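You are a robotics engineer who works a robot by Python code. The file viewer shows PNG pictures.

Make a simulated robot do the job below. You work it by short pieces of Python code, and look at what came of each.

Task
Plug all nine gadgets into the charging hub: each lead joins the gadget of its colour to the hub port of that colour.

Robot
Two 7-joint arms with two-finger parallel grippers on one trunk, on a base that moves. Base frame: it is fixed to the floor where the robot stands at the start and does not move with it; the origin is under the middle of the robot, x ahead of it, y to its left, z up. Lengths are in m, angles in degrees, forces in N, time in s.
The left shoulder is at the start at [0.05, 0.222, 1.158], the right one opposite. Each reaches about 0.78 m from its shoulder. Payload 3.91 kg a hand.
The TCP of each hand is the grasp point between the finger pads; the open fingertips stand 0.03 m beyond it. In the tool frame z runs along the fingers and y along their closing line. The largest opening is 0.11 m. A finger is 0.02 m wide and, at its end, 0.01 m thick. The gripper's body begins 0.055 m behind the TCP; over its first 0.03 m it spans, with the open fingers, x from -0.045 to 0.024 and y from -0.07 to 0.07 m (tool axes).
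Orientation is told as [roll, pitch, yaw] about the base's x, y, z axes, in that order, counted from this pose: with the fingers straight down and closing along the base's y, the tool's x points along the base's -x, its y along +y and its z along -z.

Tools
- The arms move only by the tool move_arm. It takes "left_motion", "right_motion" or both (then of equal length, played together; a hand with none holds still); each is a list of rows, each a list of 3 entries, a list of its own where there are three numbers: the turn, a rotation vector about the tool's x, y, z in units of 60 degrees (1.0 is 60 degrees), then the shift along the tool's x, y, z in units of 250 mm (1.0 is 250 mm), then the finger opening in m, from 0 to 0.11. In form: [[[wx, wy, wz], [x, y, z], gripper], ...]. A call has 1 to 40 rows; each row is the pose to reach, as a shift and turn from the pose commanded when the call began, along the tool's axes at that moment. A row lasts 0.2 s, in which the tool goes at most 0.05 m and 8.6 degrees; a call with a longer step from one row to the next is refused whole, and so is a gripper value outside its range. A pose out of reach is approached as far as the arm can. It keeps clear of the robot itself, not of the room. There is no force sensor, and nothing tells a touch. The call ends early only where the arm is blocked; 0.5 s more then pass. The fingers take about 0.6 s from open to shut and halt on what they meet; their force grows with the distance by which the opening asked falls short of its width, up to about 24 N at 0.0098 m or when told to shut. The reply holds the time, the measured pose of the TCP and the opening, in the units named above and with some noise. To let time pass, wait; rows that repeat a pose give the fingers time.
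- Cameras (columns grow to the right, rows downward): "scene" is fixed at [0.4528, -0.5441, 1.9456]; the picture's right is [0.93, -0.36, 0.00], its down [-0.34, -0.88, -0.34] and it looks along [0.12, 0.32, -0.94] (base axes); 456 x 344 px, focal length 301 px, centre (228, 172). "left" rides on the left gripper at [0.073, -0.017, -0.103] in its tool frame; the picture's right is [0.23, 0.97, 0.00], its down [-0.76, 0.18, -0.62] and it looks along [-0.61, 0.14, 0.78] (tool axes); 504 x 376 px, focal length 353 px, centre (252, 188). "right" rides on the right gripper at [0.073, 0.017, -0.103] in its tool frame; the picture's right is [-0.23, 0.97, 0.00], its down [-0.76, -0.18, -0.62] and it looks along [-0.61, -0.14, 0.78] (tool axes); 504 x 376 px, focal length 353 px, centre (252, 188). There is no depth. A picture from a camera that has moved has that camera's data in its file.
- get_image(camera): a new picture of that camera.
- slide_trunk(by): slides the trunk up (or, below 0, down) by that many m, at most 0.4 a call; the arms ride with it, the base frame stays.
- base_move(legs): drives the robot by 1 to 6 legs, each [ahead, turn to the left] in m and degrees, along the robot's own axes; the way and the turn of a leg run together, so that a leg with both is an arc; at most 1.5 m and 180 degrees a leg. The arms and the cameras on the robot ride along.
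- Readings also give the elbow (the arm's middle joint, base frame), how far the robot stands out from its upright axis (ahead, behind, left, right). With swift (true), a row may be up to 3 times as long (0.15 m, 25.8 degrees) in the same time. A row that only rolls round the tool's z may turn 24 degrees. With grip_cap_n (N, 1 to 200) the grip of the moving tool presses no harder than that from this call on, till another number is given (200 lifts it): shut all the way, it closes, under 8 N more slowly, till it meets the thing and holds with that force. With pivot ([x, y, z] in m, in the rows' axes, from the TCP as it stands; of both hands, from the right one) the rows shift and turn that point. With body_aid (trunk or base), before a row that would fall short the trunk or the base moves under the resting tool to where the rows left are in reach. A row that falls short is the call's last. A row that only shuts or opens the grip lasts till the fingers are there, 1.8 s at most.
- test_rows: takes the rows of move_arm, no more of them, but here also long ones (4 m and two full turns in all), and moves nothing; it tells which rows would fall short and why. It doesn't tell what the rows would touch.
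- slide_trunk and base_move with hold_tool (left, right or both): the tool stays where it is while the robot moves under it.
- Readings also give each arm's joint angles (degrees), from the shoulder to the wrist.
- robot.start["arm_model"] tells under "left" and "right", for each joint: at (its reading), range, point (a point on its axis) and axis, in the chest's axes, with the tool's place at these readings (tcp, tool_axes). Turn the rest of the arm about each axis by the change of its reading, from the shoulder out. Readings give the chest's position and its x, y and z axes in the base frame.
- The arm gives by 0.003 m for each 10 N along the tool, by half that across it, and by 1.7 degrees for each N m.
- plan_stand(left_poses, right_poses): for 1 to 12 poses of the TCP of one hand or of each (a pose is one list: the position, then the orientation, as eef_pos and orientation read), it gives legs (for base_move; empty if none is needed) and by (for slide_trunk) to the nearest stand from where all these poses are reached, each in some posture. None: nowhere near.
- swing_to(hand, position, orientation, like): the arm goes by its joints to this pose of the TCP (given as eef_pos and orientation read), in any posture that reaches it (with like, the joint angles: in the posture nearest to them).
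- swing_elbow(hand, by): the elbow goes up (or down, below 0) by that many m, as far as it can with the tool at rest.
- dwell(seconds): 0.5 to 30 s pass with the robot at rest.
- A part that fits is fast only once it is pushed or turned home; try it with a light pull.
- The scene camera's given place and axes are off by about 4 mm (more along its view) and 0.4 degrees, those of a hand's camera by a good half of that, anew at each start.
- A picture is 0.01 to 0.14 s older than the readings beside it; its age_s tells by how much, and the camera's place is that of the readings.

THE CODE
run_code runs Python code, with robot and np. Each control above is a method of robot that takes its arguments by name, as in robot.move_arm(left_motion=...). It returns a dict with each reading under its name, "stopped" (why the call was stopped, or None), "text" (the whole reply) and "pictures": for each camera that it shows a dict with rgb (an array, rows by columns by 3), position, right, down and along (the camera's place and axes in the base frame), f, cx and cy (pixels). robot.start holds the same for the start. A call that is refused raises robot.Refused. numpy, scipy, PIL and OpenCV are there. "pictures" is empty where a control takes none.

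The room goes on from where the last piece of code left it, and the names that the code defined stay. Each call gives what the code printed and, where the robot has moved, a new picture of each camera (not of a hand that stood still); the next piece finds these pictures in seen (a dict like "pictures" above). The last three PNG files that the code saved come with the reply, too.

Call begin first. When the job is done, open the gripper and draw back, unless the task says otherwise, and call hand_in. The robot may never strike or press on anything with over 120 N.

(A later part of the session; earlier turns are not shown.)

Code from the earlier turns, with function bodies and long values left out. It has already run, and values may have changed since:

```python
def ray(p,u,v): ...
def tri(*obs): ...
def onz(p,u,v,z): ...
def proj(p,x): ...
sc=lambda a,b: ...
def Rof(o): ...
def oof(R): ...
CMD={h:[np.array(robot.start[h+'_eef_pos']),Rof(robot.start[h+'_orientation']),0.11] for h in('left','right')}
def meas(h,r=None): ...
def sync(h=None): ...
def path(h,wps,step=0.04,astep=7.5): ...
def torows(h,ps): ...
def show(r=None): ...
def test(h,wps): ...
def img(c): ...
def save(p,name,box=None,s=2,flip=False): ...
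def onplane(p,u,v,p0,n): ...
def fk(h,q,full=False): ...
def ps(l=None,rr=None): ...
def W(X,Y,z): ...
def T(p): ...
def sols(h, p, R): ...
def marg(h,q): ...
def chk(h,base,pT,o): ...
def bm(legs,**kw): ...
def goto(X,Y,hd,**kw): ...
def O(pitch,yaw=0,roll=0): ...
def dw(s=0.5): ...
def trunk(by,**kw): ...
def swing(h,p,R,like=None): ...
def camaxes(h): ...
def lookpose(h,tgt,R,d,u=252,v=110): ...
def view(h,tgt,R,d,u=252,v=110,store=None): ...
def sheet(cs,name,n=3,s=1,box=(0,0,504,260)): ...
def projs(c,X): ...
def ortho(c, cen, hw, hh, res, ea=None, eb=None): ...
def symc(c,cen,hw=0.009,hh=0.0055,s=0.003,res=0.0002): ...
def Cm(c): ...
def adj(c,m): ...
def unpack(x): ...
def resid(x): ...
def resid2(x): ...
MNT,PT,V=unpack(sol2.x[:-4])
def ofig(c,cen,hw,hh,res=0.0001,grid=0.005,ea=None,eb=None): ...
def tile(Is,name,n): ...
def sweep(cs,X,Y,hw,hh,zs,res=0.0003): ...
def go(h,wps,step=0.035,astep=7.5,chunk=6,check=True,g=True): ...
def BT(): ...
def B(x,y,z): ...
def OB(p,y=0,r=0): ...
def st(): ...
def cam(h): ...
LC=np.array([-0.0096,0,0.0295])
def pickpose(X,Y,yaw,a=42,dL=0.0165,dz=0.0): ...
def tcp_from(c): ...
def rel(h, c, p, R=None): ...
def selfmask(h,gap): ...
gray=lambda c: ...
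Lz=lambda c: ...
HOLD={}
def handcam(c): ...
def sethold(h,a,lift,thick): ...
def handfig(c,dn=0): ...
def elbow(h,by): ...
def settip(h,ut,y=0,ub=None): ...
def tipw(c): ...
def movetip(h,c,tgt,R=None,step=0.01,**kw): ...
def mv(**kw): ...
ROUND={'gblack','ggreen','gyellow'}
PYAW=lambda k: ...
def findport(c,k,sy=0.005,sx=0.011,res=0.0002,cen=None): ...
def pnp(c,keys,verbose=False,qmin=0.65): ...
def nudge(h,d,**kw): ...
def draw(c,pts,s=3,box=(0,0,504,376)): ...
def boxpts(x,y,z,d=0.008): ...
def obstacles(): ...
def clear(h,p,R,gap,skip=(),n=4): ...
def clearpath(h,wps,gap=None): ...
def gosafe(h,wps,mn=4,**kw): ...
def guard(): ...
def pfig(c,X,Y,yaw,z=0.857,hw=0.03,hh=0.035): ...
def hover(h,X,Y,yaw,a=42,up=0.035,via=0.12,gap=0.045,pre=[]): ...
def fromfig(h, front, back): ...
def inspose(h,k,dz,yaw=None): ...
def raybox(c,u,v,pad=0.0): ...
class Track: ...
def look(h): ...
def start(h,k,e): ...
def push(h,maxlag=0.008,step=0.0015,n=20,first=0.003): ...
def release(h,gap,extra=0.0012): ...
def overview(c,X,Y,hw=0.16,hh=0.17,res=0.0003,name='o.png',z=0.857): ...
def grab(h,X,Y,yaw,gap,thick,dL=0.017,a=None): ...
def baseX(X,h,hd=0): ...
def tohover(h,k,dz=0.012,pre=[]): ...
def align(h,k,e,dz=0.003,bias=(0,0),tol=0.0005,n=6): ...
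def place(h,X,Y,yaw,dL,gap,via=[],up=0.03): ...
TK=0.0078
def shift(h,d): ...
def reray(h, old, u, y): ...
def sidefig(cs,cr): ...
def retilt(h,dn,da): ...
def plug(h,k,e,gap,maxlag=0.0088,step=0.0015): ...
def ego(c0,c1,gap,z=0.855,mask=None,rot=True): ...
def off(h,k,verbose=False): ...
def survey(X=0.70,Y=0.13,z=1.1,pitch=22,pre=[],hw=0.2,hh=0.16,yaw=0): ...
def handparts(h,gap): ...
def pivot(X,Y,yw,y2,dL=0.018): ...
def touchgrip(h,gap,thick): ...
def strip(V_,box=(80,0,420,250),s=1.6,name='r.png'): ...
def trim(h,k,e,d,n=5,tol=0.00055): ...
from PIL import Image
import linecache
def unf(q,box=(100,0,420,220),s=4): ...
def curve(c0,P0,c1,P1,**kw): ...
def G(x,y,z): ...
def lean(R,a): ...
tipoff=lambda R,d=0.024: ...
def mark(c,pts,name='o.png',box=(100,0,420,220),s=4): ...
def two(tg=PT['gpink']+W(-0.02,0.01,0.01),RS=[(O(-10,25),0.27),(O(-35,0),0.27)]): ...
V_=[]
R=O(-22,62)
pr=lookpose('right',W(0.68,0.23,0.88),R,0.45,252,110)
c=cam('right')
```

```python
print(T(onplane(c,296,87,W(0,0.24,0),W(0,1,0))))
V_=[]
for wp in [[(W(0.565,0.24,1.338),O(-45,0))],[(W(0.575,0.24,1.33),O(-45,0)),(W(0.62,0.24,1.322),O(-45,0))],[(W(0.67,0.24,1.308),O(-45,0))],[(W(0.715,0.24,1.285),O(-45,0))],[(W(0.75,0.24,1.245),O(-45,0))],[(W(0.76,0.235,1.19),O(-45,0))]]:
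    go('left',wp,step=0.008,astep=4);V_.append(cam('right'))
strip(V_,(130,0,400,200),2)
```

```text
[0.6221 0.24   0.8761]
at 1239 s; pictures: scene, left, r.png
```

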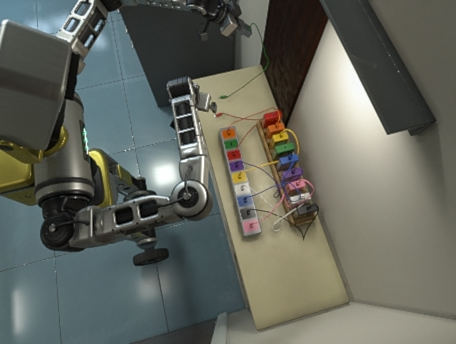

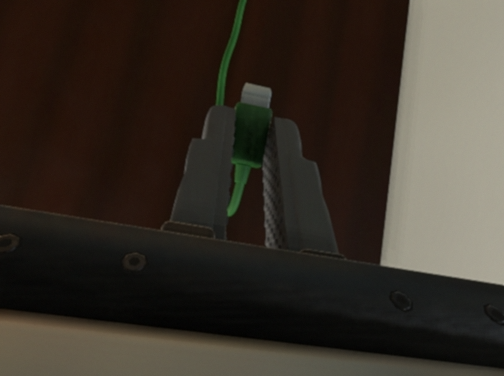

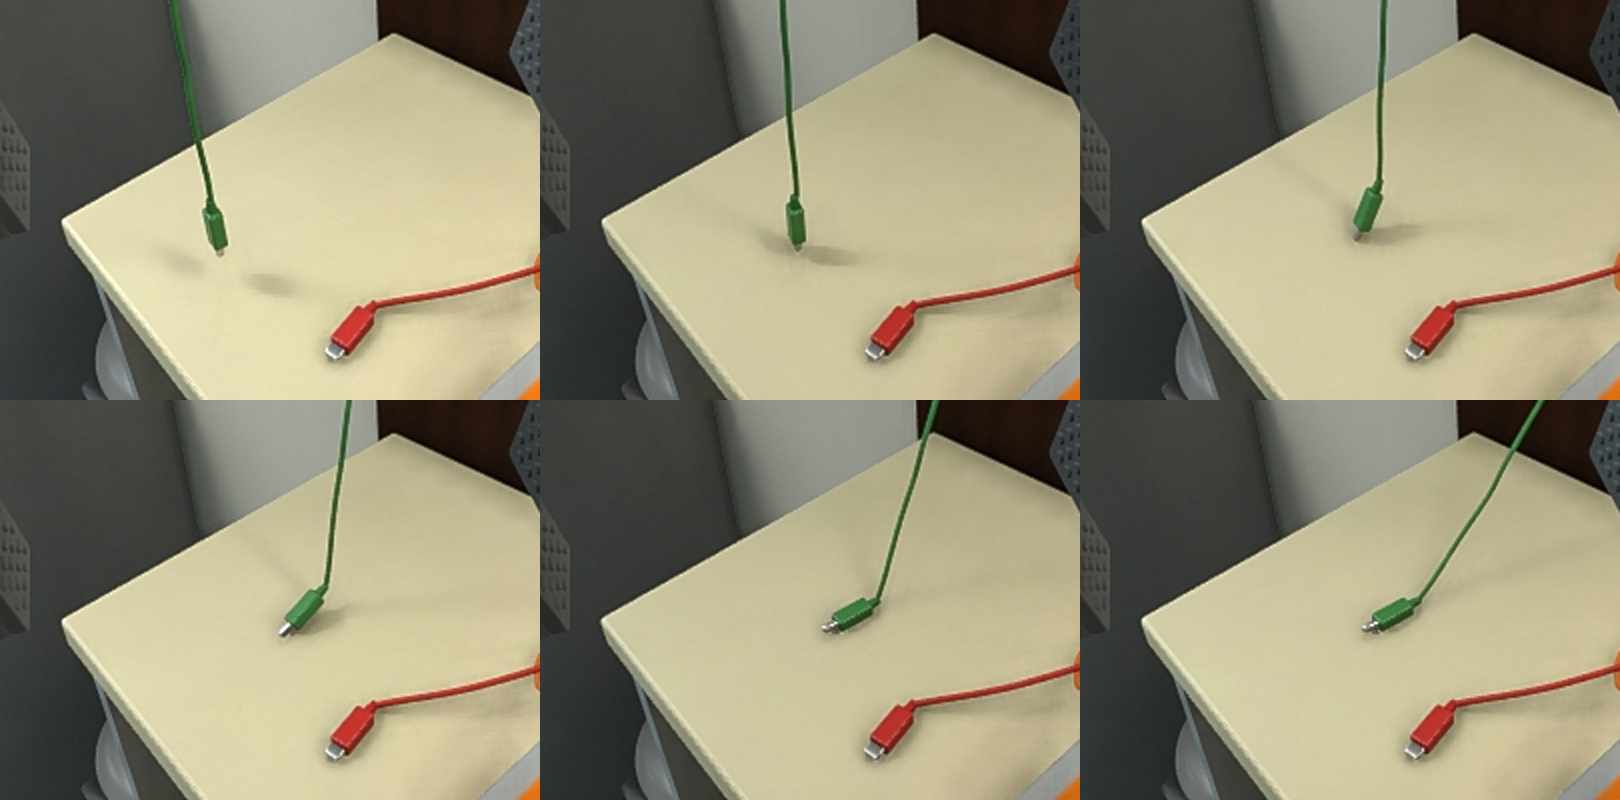

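```python
Rl=inspose('left','hgreen',0)[1]
go('left',[(W(0.74,0.21,1.12),O(-46,0)),(W(0.69,0.19,1.08),Rl)],step=0.012);dw()
pl,Rl_=CMD['left'][0],CMD['left'][1];tg=pl+Rl_@HOLD['left']['tip']+[0,0,0.012]
for pit,yw in [(-65,87),(-55,87),(-45,87)]:
    R=O(pit,yw);pr=lookpose('right',tg,R,0.24,252,90);print(pit,T(pr),clear('right',pr,R,0.11,n=1),test('right',[(pr,R,0.11)]))
```

```text
-65 [0.7057 0.0746 1.0841] [(102.2, 'fing', 'wall')] every row is in reach
-55 [0.7061 0.0821 1.1035] [(101.7, 'fing', 'wall')] every row is in reach
-45 [0.7067 0.0929 1.1213] [(101.1, 'fing', 'wall')] every row is in reach
at 1243 s; pictures: scene, left
```

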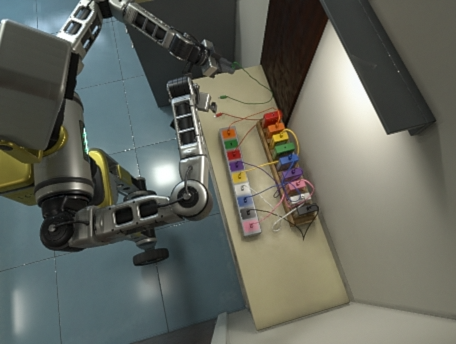

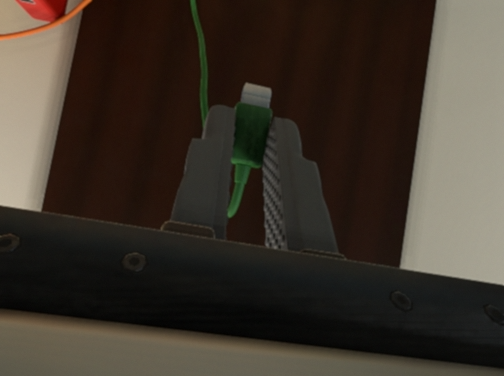

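```python
R=O(-62,87);pr=lookpose('right',tg,R,0.24,252,90)
gosafe('right',[(pr+W(-0.03,-0.05,0.02),R,0.06),(pr,R)],step=0.02);dw()
cs=cam('right');cl=cam('left');Image.fromarray(sidefig(cs,cl)).save('o.png')
```

```text
at 1248 s; pictures: scene, right, o.png
```

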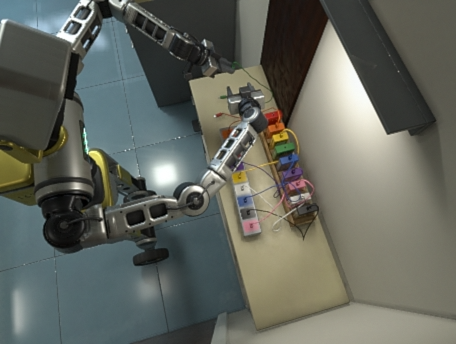

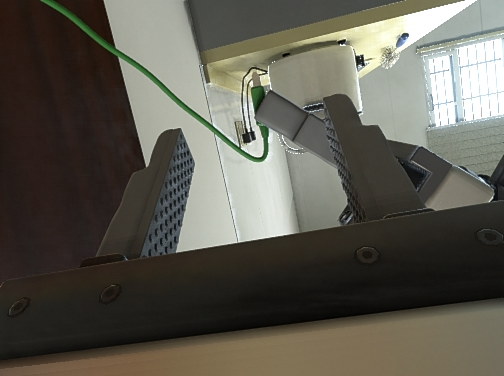

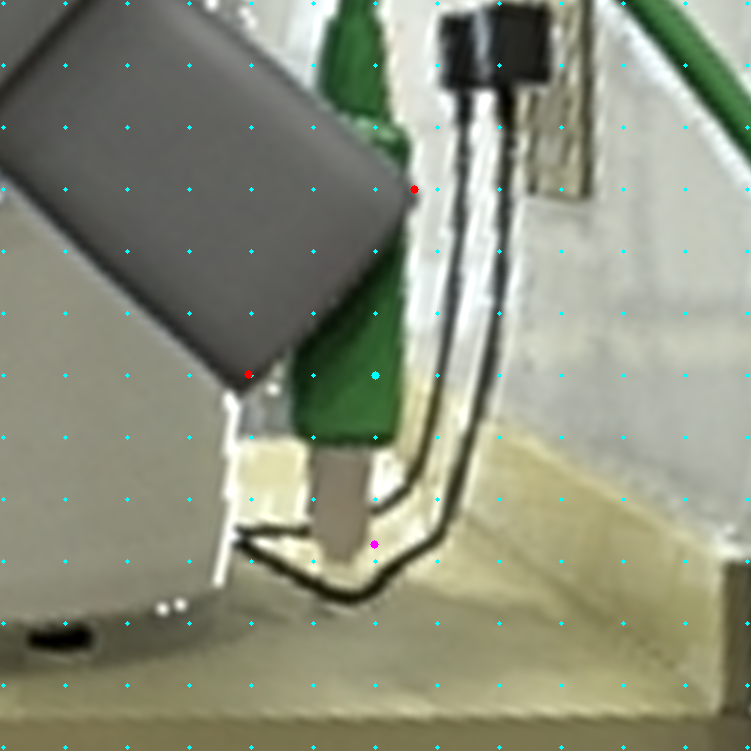

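```python
retilt('left',0.0026,1.7)
Image.fromarray(sidefig(cs,cl)).save('s.png')
gosafe('right',[(pr+W(-0.06,-0.08,0.04),R,0.06),(W(0.52,-0.18,1.15),O(-15,40)),(B(0.32,-0.26,1.15),OB(0),0.03)])
e=tohover('left','hgreen',pre=[(W(0.67,0.10,1.06),O(-48,-3)),(W(0.635,0.0,1.03),O(-48,-3))])
e,d=align('left','hgreen',e)
e,d=trim('left','hgreen',e,d)
save(e,'r.png',(20,0,500,200),3,True)
```

```text
0.02778877508087141 0.01848877508087141
seated clearance [(4.1, 'fing', 'hub'), (15.1, 'fing', 'plughred'), (15.2, 'fing', 'plughorange'), (44.1, 'fing', 'table')]
hgreen [1.7 0.5 0. ] 0.87
  tip [ 0.12 -0.64 12.2 ] ori [ -0.  -49.7  -3.3] [('hgreen', 0.0)]
left [ 0.63   -0.0155  0.9419] [ -0.1 -49.6  -3.4] 0.0151 [76.3, 24.1, -108.7, 105.6, 17.9, -72.9, 101.1] elb [0.4504 0.261  1.1648]
right [ 0.4483 -0.3271  1.1496] [ 0.  -0.2 -0.2] 0.0299 [107.3, 70.5, -86.3, 129.0, 107.2, -101.6, 60.5] elb [ 0.2913 -0.5605  1.2772]
base [ 0.1296 -0.0637 -0.1   ] chest z 1.2395 t 1257.4
  tip [1.51 1.13 3.65] ori [ -0.1 -49.8  -3.3] [('hgreen', 0.0)]
  tip [1.47 0.26 3.64] ori [  0.1 -49.8  -3.5] [('hgreen', 0.0)]
  tip [-1.11  0.45  3.11] ori [ -0.1 -49.8  -3.1] [('hgreen', 0.0)]
  tip [-0.27 -0.83  2.96] ori [ -0.  -49.7  -3.3] [('hgreen', 0.0)]
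  tip [0.03 0.2  2.92] ori [  0.1 -49.8  -3.4] [('hgreen', 0.0)]
at 1263 s; pictures: scene, right, left, s.png, o.png, r.png
```

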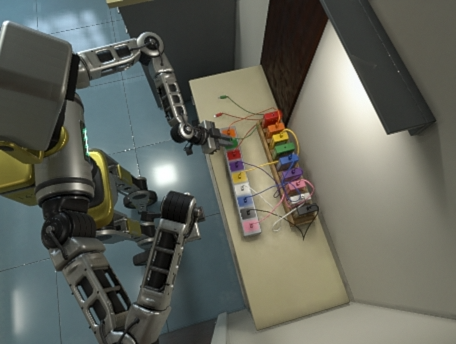

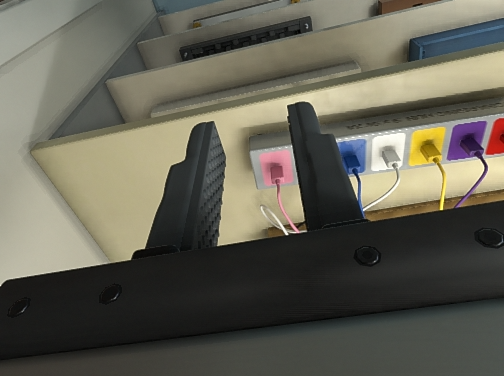

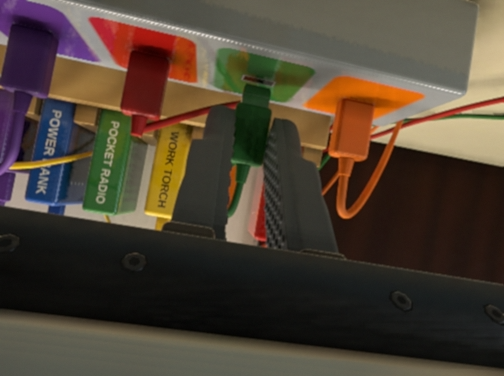

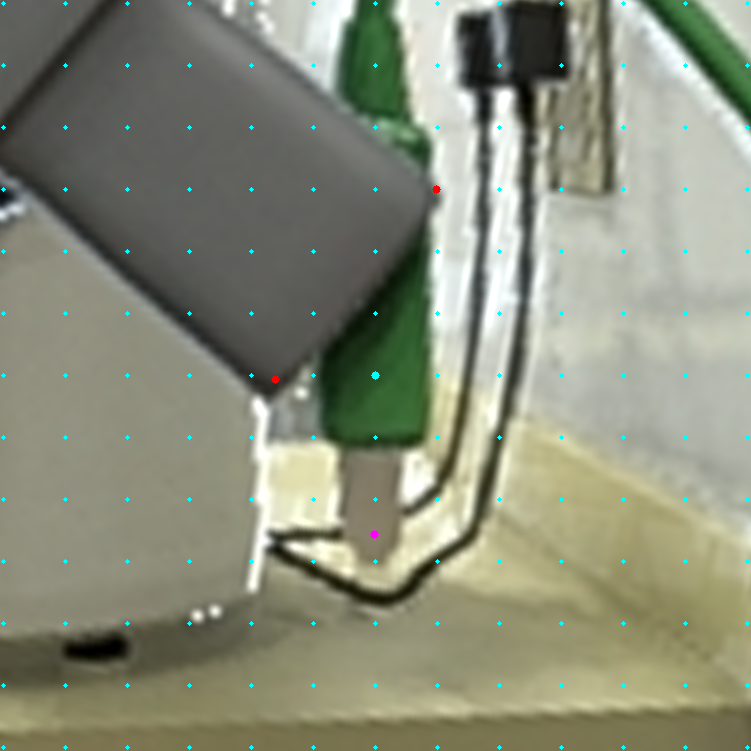

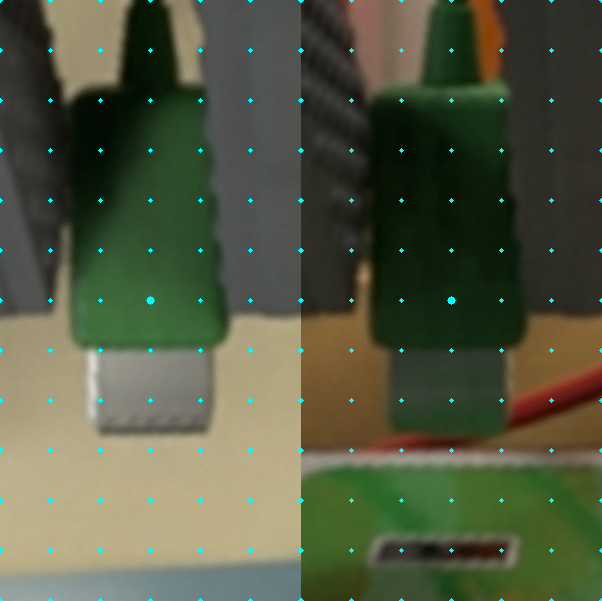

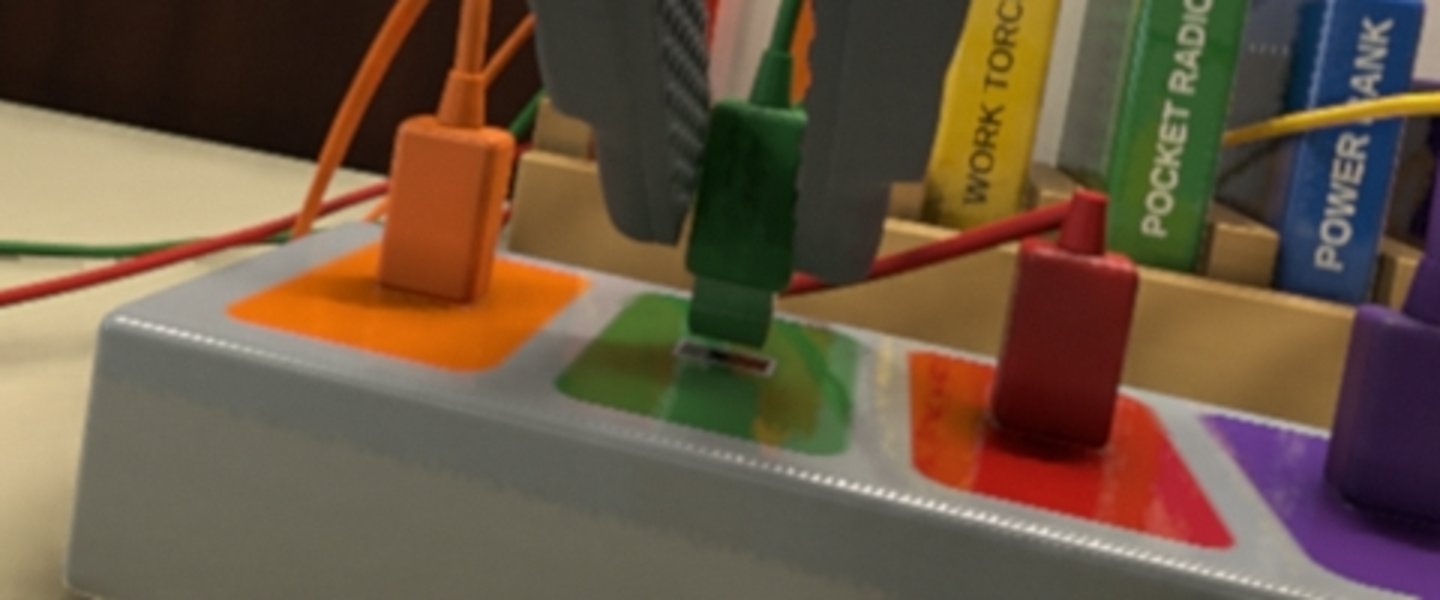

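```python
ok=plug('left','hgreen',e,0.024)
```

```text
cmd 0.4 tip [-0.14  0.24  0.95] ori [  0.1 -49.8  -3.5] 84
  cmd -1.1 tip [-0.45  0.51 -0.6 ] ori [  0.1 -49.9  -3.4] 104
  cmd -2.6 tip [-0.69  0.32 -1.27] ori [  0.3 -49.9  -3.6] 99
  cmd -4.1 tip [-0.42 -0.05 -1.87] ori [  0.2 -49.8  -3.5] 101
  cmd -5.6 tip [-0.45 -0.27 -2.69] ori [  0.2 -49.9  -3.5] 99
  cmd -7.1 tip [-0.71 -0.33 -2.94] ori [  0.2 -50.   -3.5] 91
  cmd -8.6 tip [-0.63 -0.32 -3.33] ori [  0.2 -50.1  -3.4] 96
  cmd -10.1 tip [-0.37 -0.39 -3.95] ori [  0.2 -50.2  -3.4] 82
  cmd -11.6 tip [-0.62 -0.35 -6.61] ori [  0.5 -50.3  -3.5] 81
  cmd -13.1 tip [-0.64 -0.35 -7.52] ori [  0.6 -50.2  -3.5] 76
  cmd -14.6 tip [-0.71 -0.48 -8.04] ori [  0.3 -50.2  -3.4] 73
  cmd -16.1 tip [-0.53 -0.34 -8.36] ori [  0.4 -50.4  -3.4] 76
  cmd -17.6 tip [-0.55 -0.39 -8.4 ] ori [  0.4 -50.6  -3.3] 74
depth 8.4 of 9.3 lag 9.2 False
at 1269 s; pictures: scene, left, r.png
```

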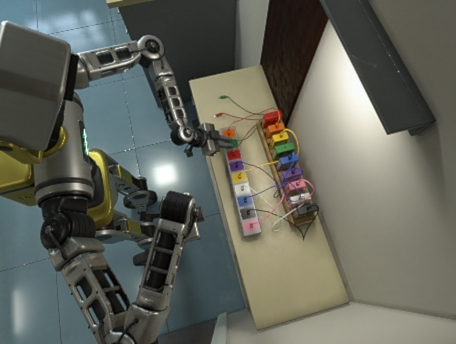

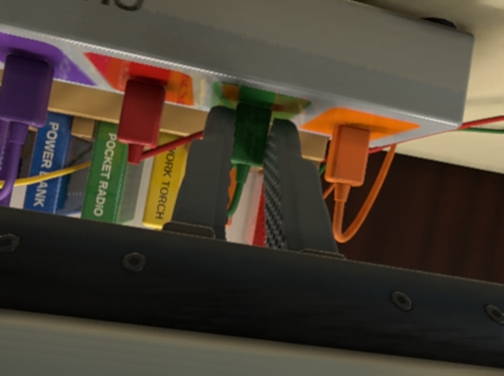

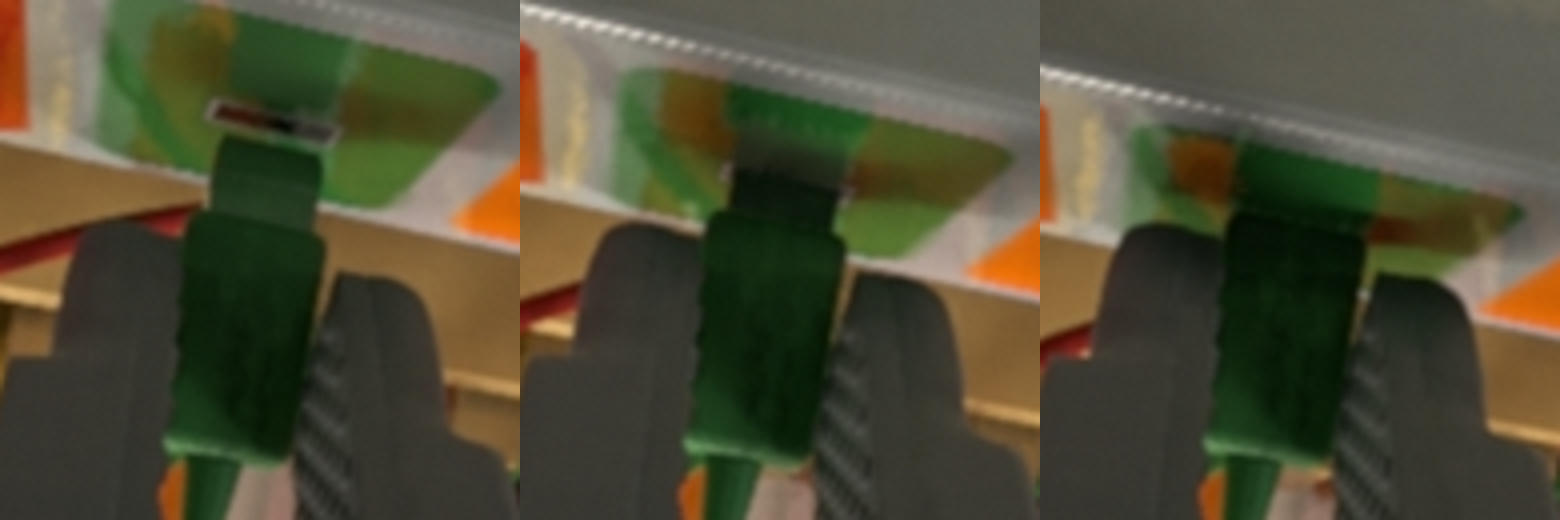

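```python
release('left',0.024,0.0015)
```

```text
cmd -19.1 tip [-0.24 -0.27 -8.53] ori [  0.4 -50.8  -3.4] 73
  cmd -10.7 tip [-0.42 -0.25 -8.51] ori [  0.5 -50.   -3.5] 81
at 1274 s; pictures: scene, left, r.png
```

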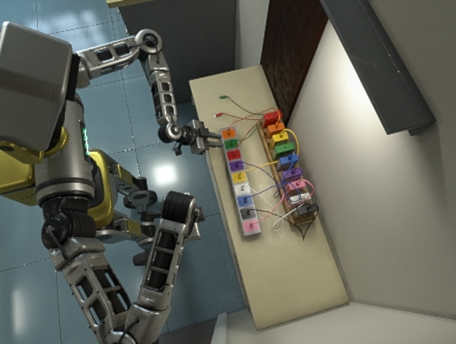

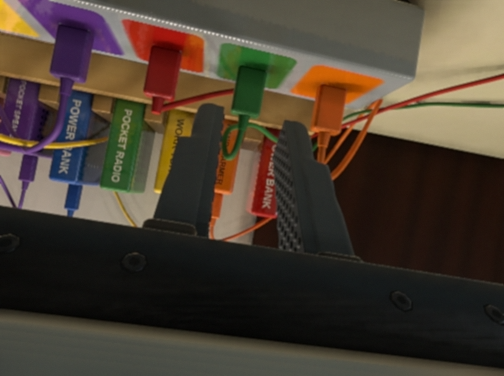

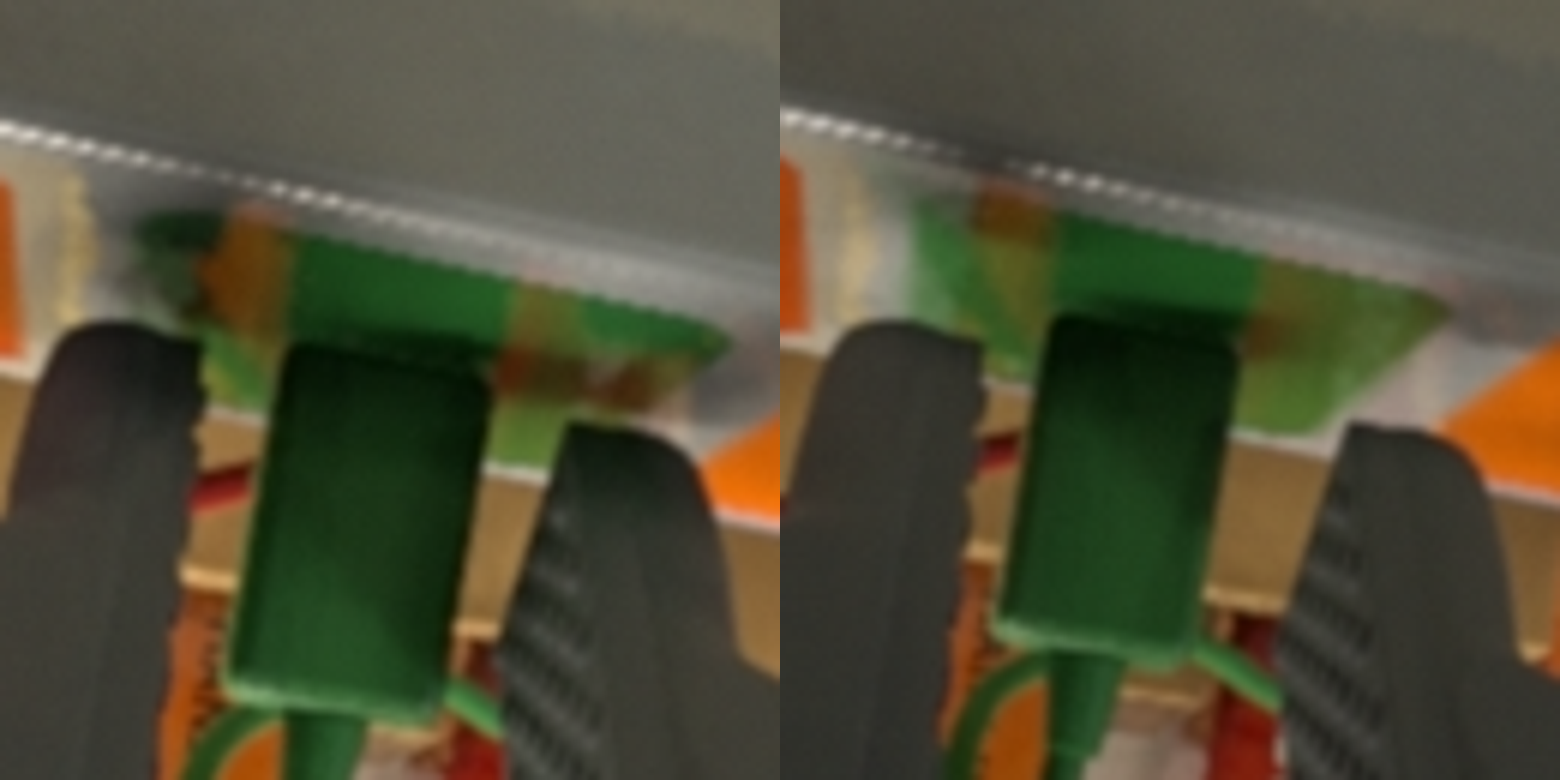

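```python
gosafe('left',[(W(0.59,0.0,1.05),O(-30,-3)),(B(0.40,0.20,1.15),OB(0))])
baseX(0.268,None)
R=O(-25,45);pr=lookpose('right',W(0.76,0.07,0.92),R,0.36,252,110);print(T(pr))
gosafe('left',[(W(0.62,0.25,1.2),O(0))])
gosafe('right',[(W(0.62,-0.2,1.15),O(-10,25),0.11),(pr,R,0.11)]);dw();cr=cam('right')
Image.fromarray(cr['rgb']).crop((100,0,420,220)).resize((1280,880),Image.LANCZOS).rotate(180).save('v0.png')
gosafe('right',[(W(0.62,-0.2,1.15),O(-10,25),0.11),(W(0.60,-0.33,1.17),O(0),0.03)])
c=survey(0.70,0.14,1.10,16);st()
```

```text
[ 0.6289 -0.0345  1.0855]
left [0.7008 0.1381 1.0989] [ 0.1 15.8  0.2] 0.11 [93.8, 42.0, -87.6, 91.3, 105.3, -105.0, 51.6] elb [0.5526 0.3423 1.2546]
right [ 0.5977 -0.3298  1.1697] [0. 0. 0.] 0.0298 [107.6, 68.7, -83.7, 124.6, 108.6, -104.5, 58.9] elb [ 0.4401 -0.5581  1.279 ]
base [ 0.2712 -0.0614  0.    ] chest z 1.2405 t 1288.2
at 1288 s; pictures: scene, right, left, v0.png, o.png
```

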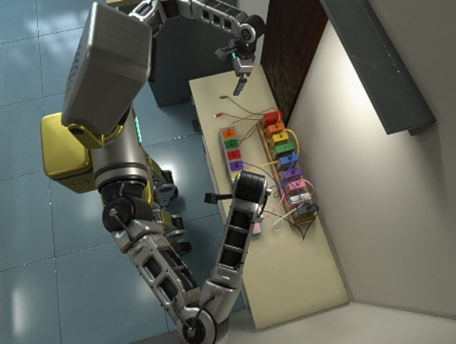

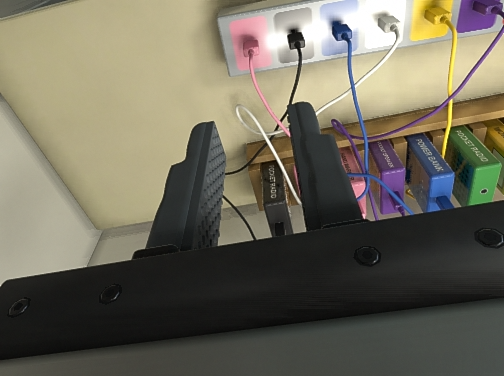

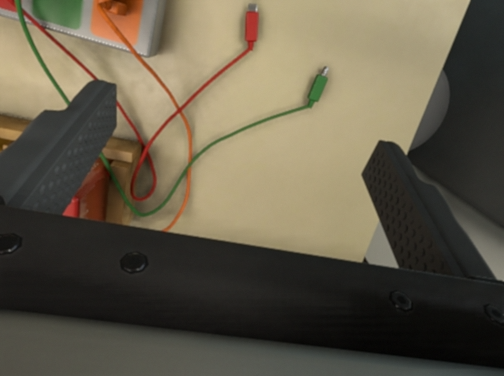

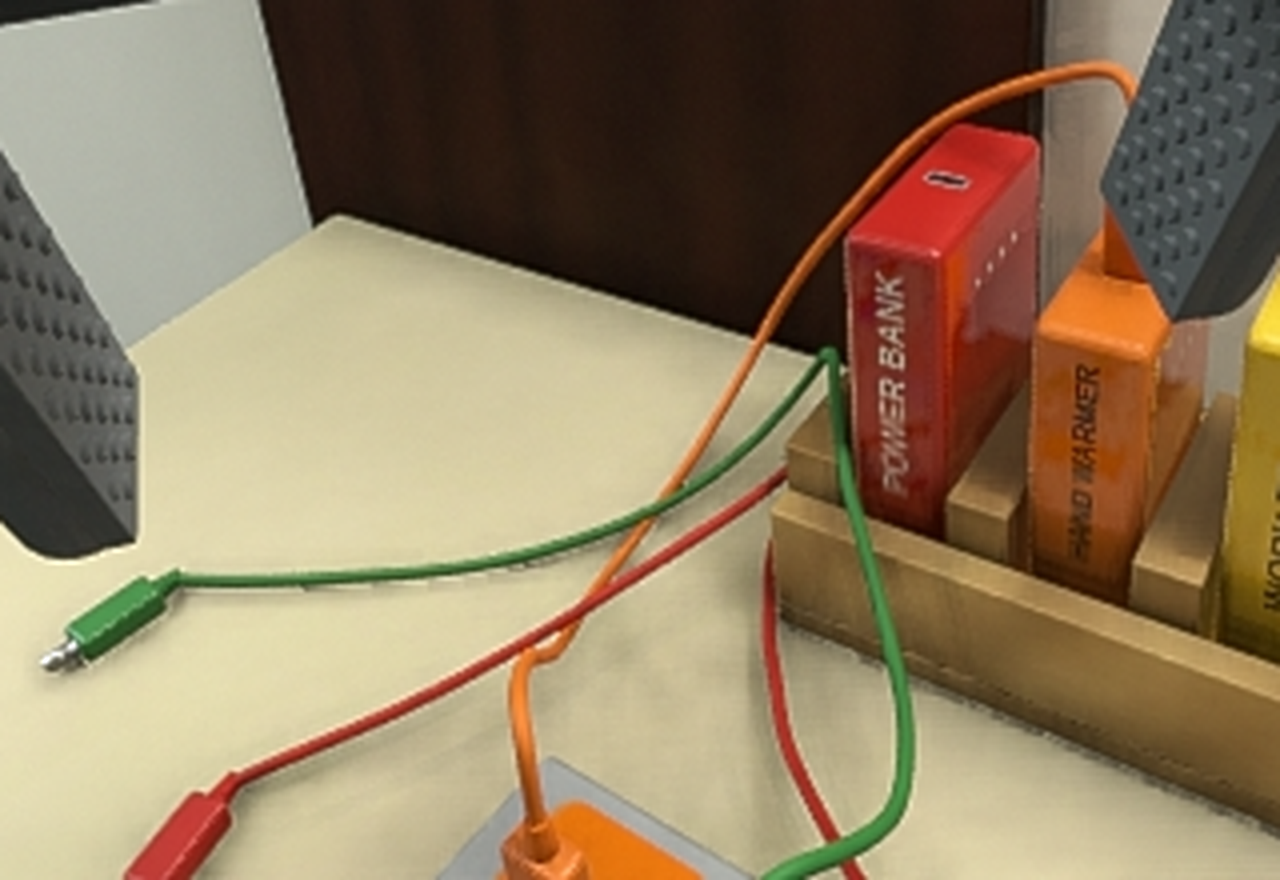

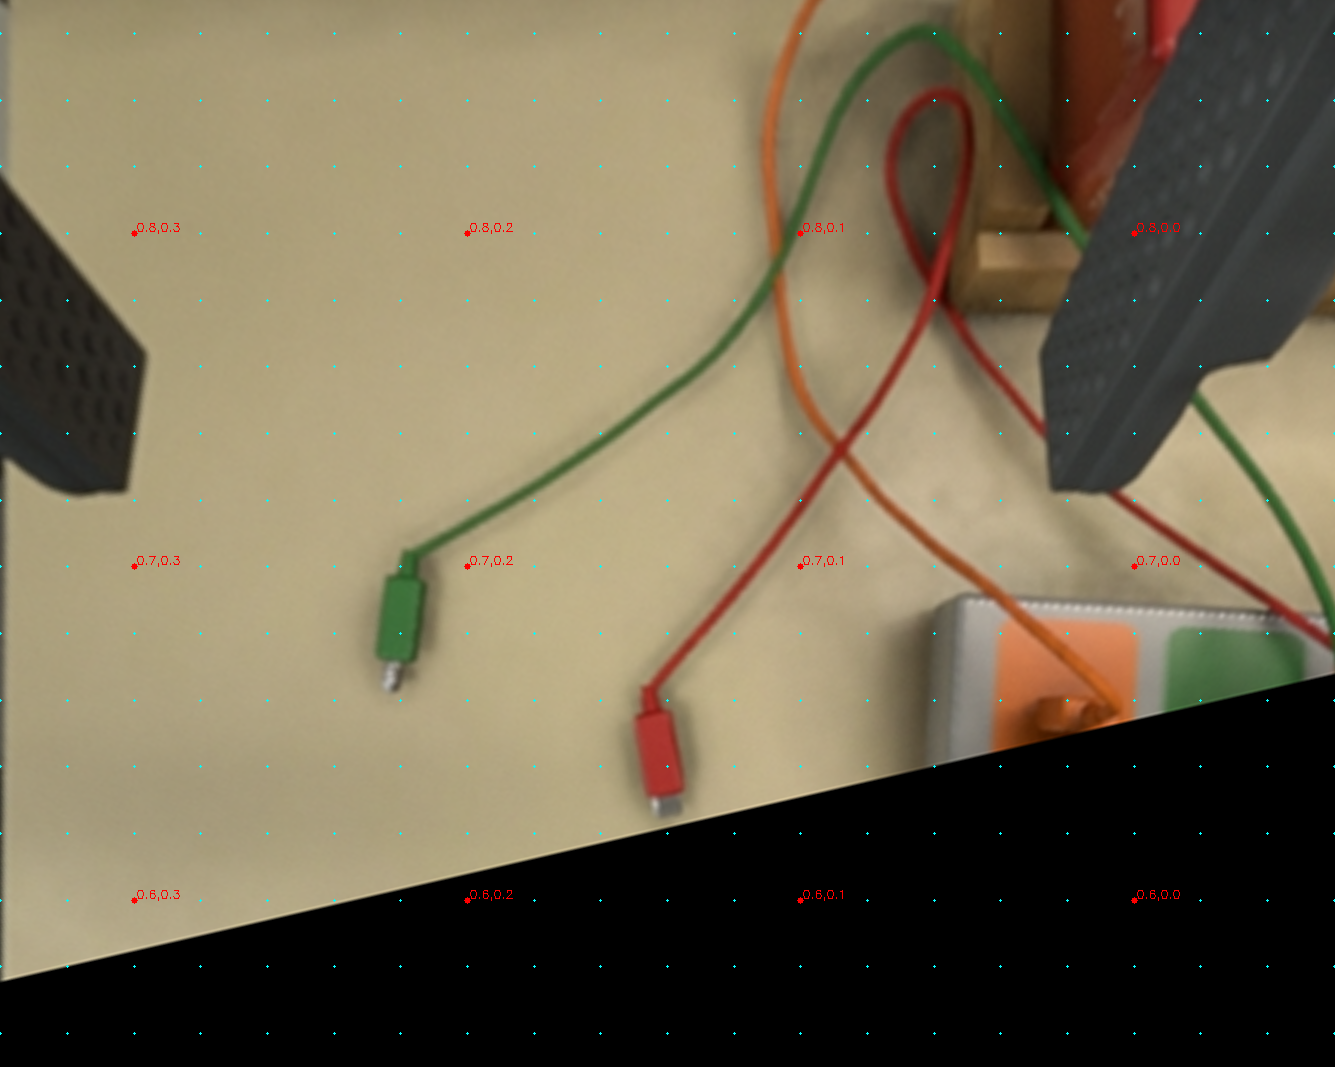

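```python
for a in (42,40,38,36):
    p,R=pickpose(0.6715,0.2213,-6.7,a,0.018);print(a,clear('left',p,R,0.021,skip=[('fing','table')],n=2))
for k in ('ggreen','gred'):
    for a in (38,42):
        R=O(a-90,-0.37);a_=np.radians(a);tip=LC+np.array([np.sin(a_),0,-np.cos(a_)])*0.0039+np.array([np.cos(a_),0,np.sin(a_)])*0.028
        p=PT[k]-R@tip
        print(k,a,T(p),test('left',[(W(0.66,0.05,1.12),O(0,-5)),(W(0.70,T(p)[1],1.10),O(-30,0)),(p+[0,0,0.04],R),(p-[0,0,0.02],R)]))
print(ROUND)
```

```text
42 [(3.3, 'flange', 'wall'), (38.4, 'box', 'table')]
40 [(9.1, 'flange', 'wall'), (41.3, 'box', 'table')]
38 [(15.0, 'flange', 'wall'), (44.2, 'box', 'table')]
36 [(21.1, 'flange', 'wall'), (47.0, 'box', 'table')]
ggreen 38 [ 0.7982 -0.1163  1.0105] every row is in reach
ggreen 42 [ 0.799  -0.1163  1.0125] every row is in reach
gred 38 [0.7992 0.0223 1.0102] every row is in reach
gred 42 [0.8    0.0223 1.0122] every row is in reach
{'gyellow', 'ggreen', 'gblack'}
at 1288 s; pictures: scene
```

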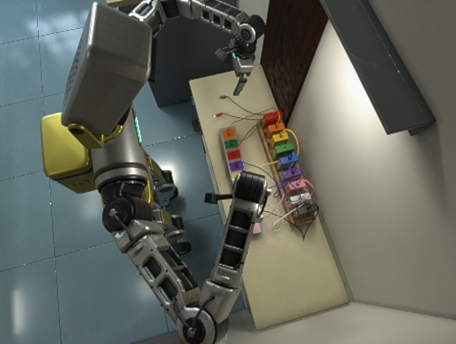

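```python
hover('left',0.6715,0.2213,-6.7,a=37,gap=0.04)
```

```text
grasp clearance [(19.5, 'flange', 'wall'), (45.6, 'box', 'table'), (58.8, 'rail', 'table'), (83.4, 'box', 'wall')]
left [0.6974 0.2171 0.9137] [-0.1 37.  -6.6] 0.0397 [78.8, 34.0, -106.4, 61.1, 105.5, -100.4, 19.5] elb [0.569  0.3087 1.1839]
right [ 0.5992 -0.3289  1.171 ] [0. 0. 0.] 0.0298 [107.7, 68.6, -83.7, 124.5, 108.7, -104.7, 58.9] elb [ 0.44   -0.5561  1.2771]
base [ 0.2712 -0.0614  0.    ] chest z 1.2395 t 1291.0
at 1291 s; pictures: scene, left, o.png
```

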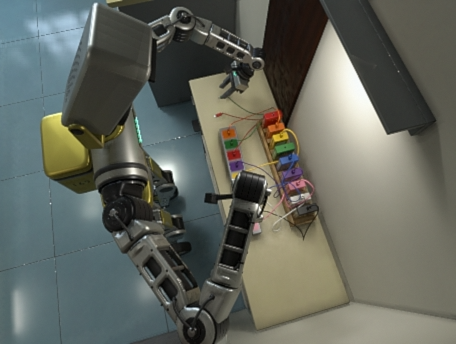

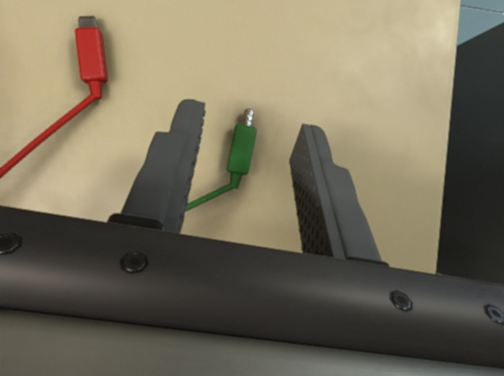

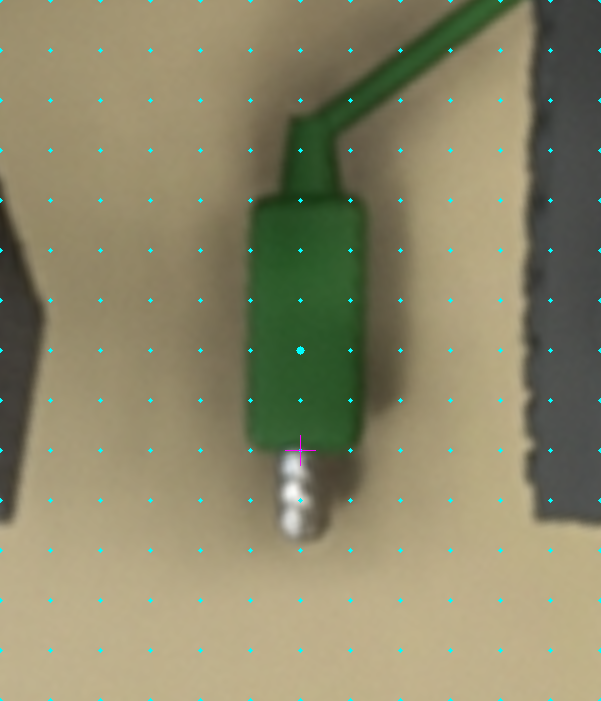

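```python
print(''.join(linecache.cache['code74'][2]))
h='left'
grab(h,*fromfig(h,(304,449),(309,197)),0.021,TK,dL=0.0175)
```

```text
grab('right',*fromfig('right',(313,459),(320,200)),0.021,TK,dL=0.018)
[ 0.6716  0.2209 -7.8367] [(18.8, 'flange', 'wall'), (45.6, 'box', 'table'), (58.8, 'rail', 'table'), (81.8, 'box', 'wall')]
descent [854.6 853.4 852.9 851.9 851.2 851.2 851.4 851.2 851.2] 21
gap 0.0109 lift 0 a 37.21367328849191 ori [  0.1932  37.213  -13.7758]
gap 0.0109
at 1300 s; pictures: scene, left, o.png
```

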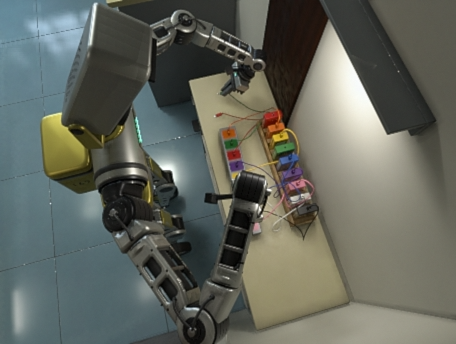

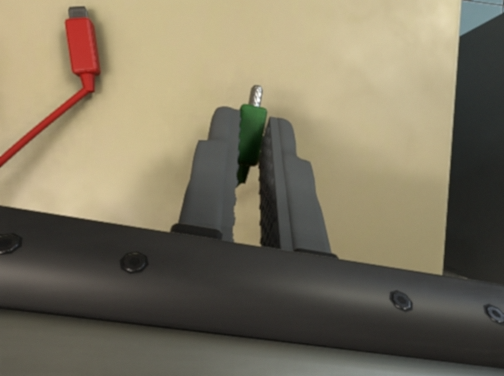

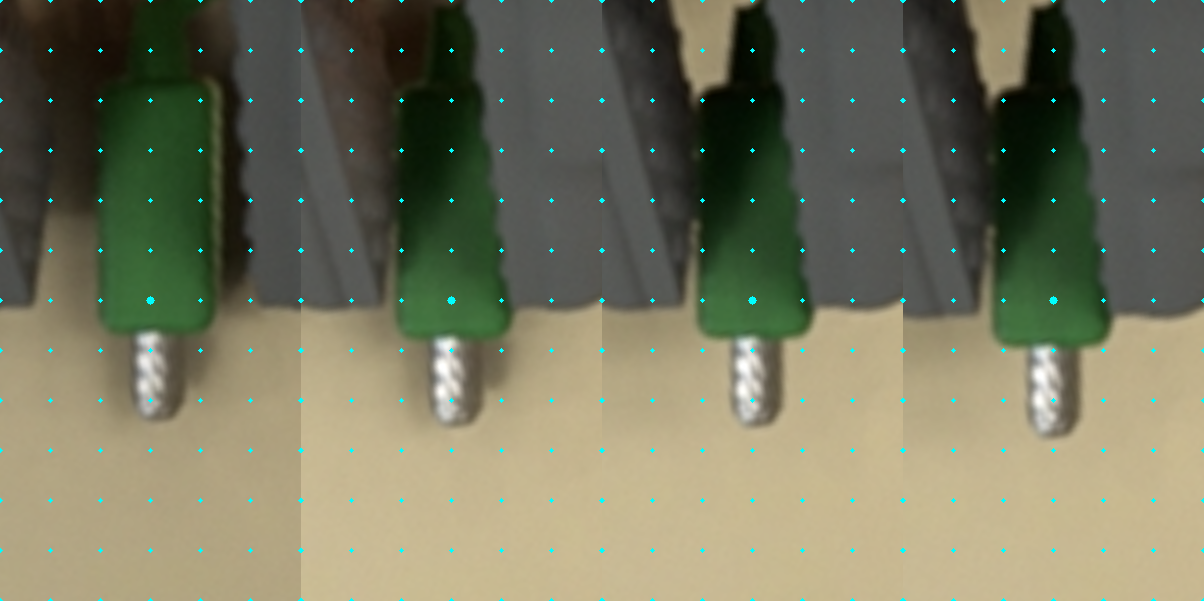

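```python
settip('left',0.0282,-0.0001,0.0187)
Rl=inspose('left','ggreen',0)[1]
gosafe('left',[(W(0.68,0.20,1.00),O(25,-6)),(W(0.69,0.17,1.09),O(-15,0)),(W(0.73,0.15,1.12),Rl)],step=0.015,astep=6);dw()
def sideview(pit=-62,yw=87):
    pl,Rl_=CMD['left'][0],CMD['left'][1];tg=pl+Rl_@HOLD['left']['tip']+[0,0,0.012]
    R=O(pit,yw);pr=lookpose('right',tg,R,0.24,252,90);print(T(pr))
    gosafe('right',[(W(0.62,-0.2,1.17),O(-15,40),0.06),(pr+W(-0.03,-0.05,0.02),R,0.06),(pr,R)],step=0.025);dw()
    cs=cam('right');cl=cam('left');Image.fromarray(sidefig(cs,cl)).save('o.png');return cs,cl,pr,R
cs,cl,pr,Rs=sideview(-58);st()
```

```text
[0.7454 0.0404 1.1406]
left [0.7299 0.1483 1.1197] [ -0.2 -53.   -0.1] 0.0109 [95.8, 63.6, -98.2, 135.2, 37.3, -72.2, 81.6] elb [0.4665 0.4129 1.2569]
right [0.7431 0.039  1.14  ] [ -0.6 -57.8  87.7] 0.0599 [77.4, 19.9, -73.0, 88.2, 101.9, -48.8, -29.0] elb [ 0.5994 -0.3677  1.1878]
base [ 0.2712 -0.0614  0.    ] chest z 1.2419 t 1312.4
at 1312 s; pictures: scene, right, left, o.png
```

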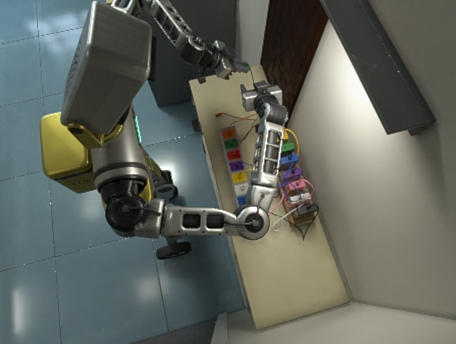

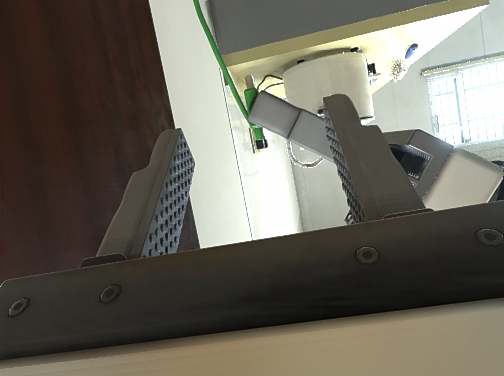

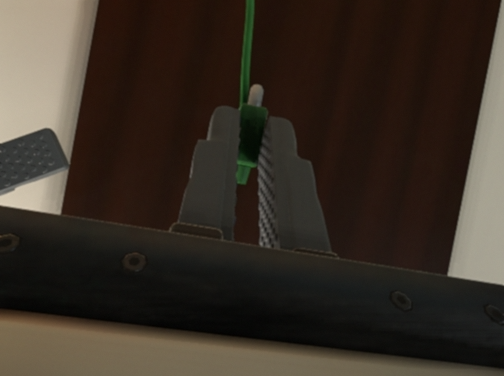

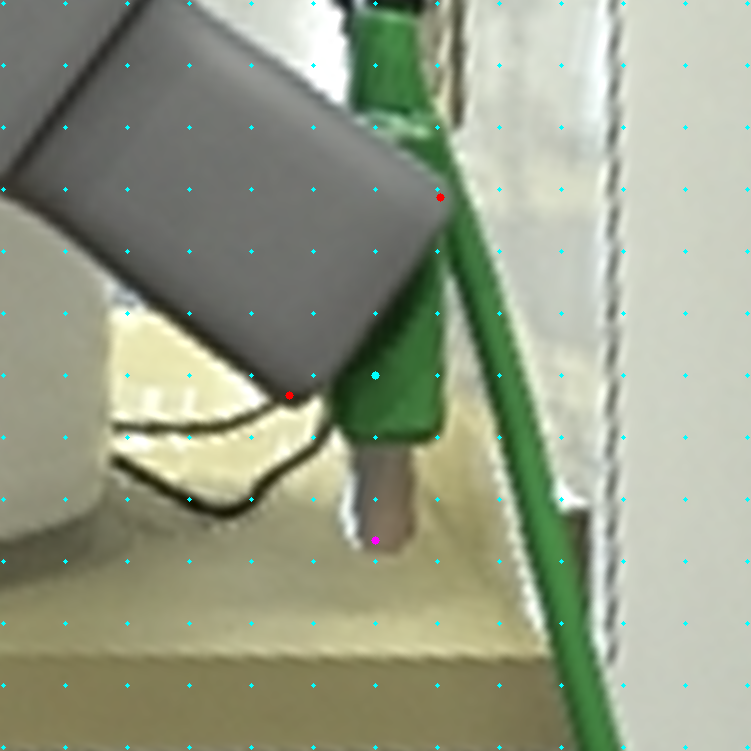

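```python
retilt('left',0.0003,0)
R=O(-35,58);pr2=lookpose('right',W(0.79,-0.06,0.99),R,0.44,252,110);print(T(pr2))
gosafe('right',[(pr+W(-0.06,-0.10,0.03),Rs,0.06),(pr2,R,0.11)])
V_=[]
for wp in [(W(0.74,0.05,1.14),Rl),(W(0.76,-0.04,1.14),Rl),(W(0.785,-0.10,1.12),Rl)]:
    gosafe('left',[wp],step=0.012);dw();V_.append(cam('right'))
strip(V_,(100,0,420,240),1.9)
```

```text
0.028116869459149863 0.018616869459149865
[ 0.6284 -0.268   1.1633]
at 1324 s; pictures: scene, right, left, r.png
```

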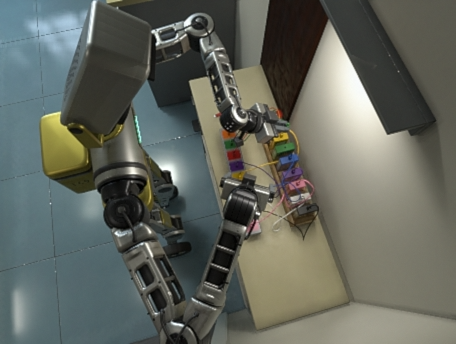

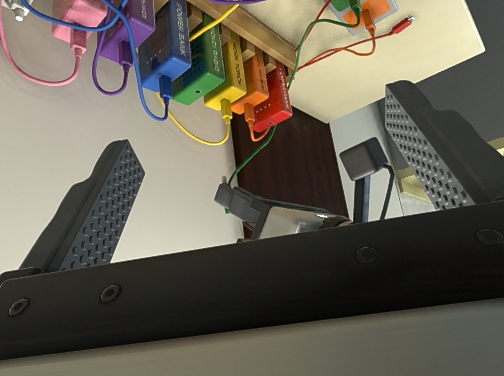

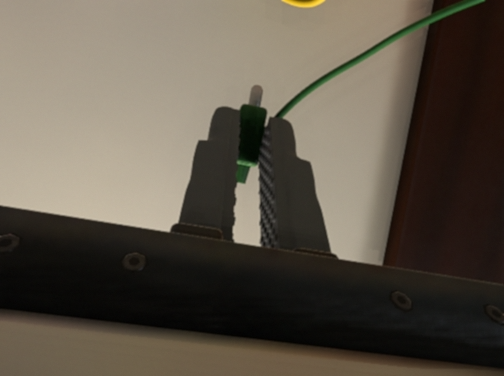

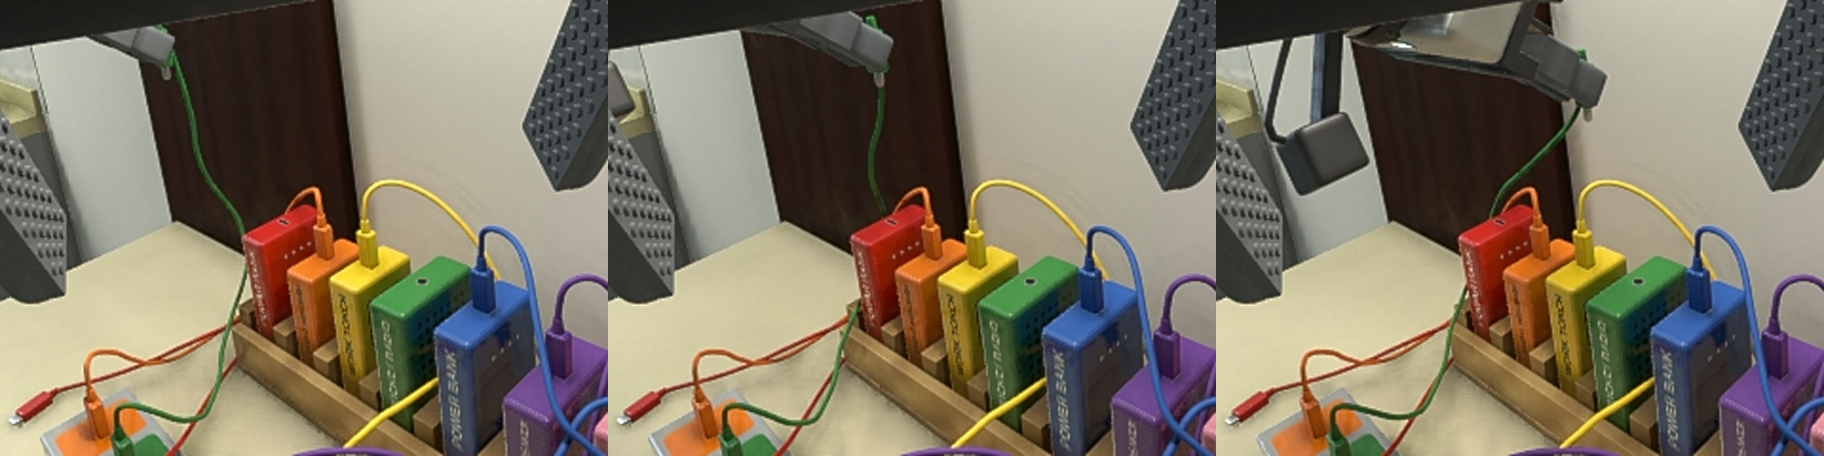

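```python
R=O(-35,65);pr2=lookpose('right',W(0.76,-0.06,0.99),R,0.52,252,110);print(T(pr2))
gosafe('right',[(pr2,R,0.11)])
V_=[]
for wp in [[(W(0.72,-0.09,1.22),O(-45,0)),(W(0.66,-0.10,1.31),O(-40,-10))],[(W(0.67,-0.13,1.22),O(-42,-15))],[(W(0.69,-0.13,1.13),O(-45,-12))]]:
    gosafe('left',wp,step=0.012);dw();V_.append(cam('right'))
strip(V_,(100,0,420,240),1.9)
```

```text
[ 0.5885 -0.3456  1.2026]
at 1339 s; pictures: scene, right, left, r.png
```

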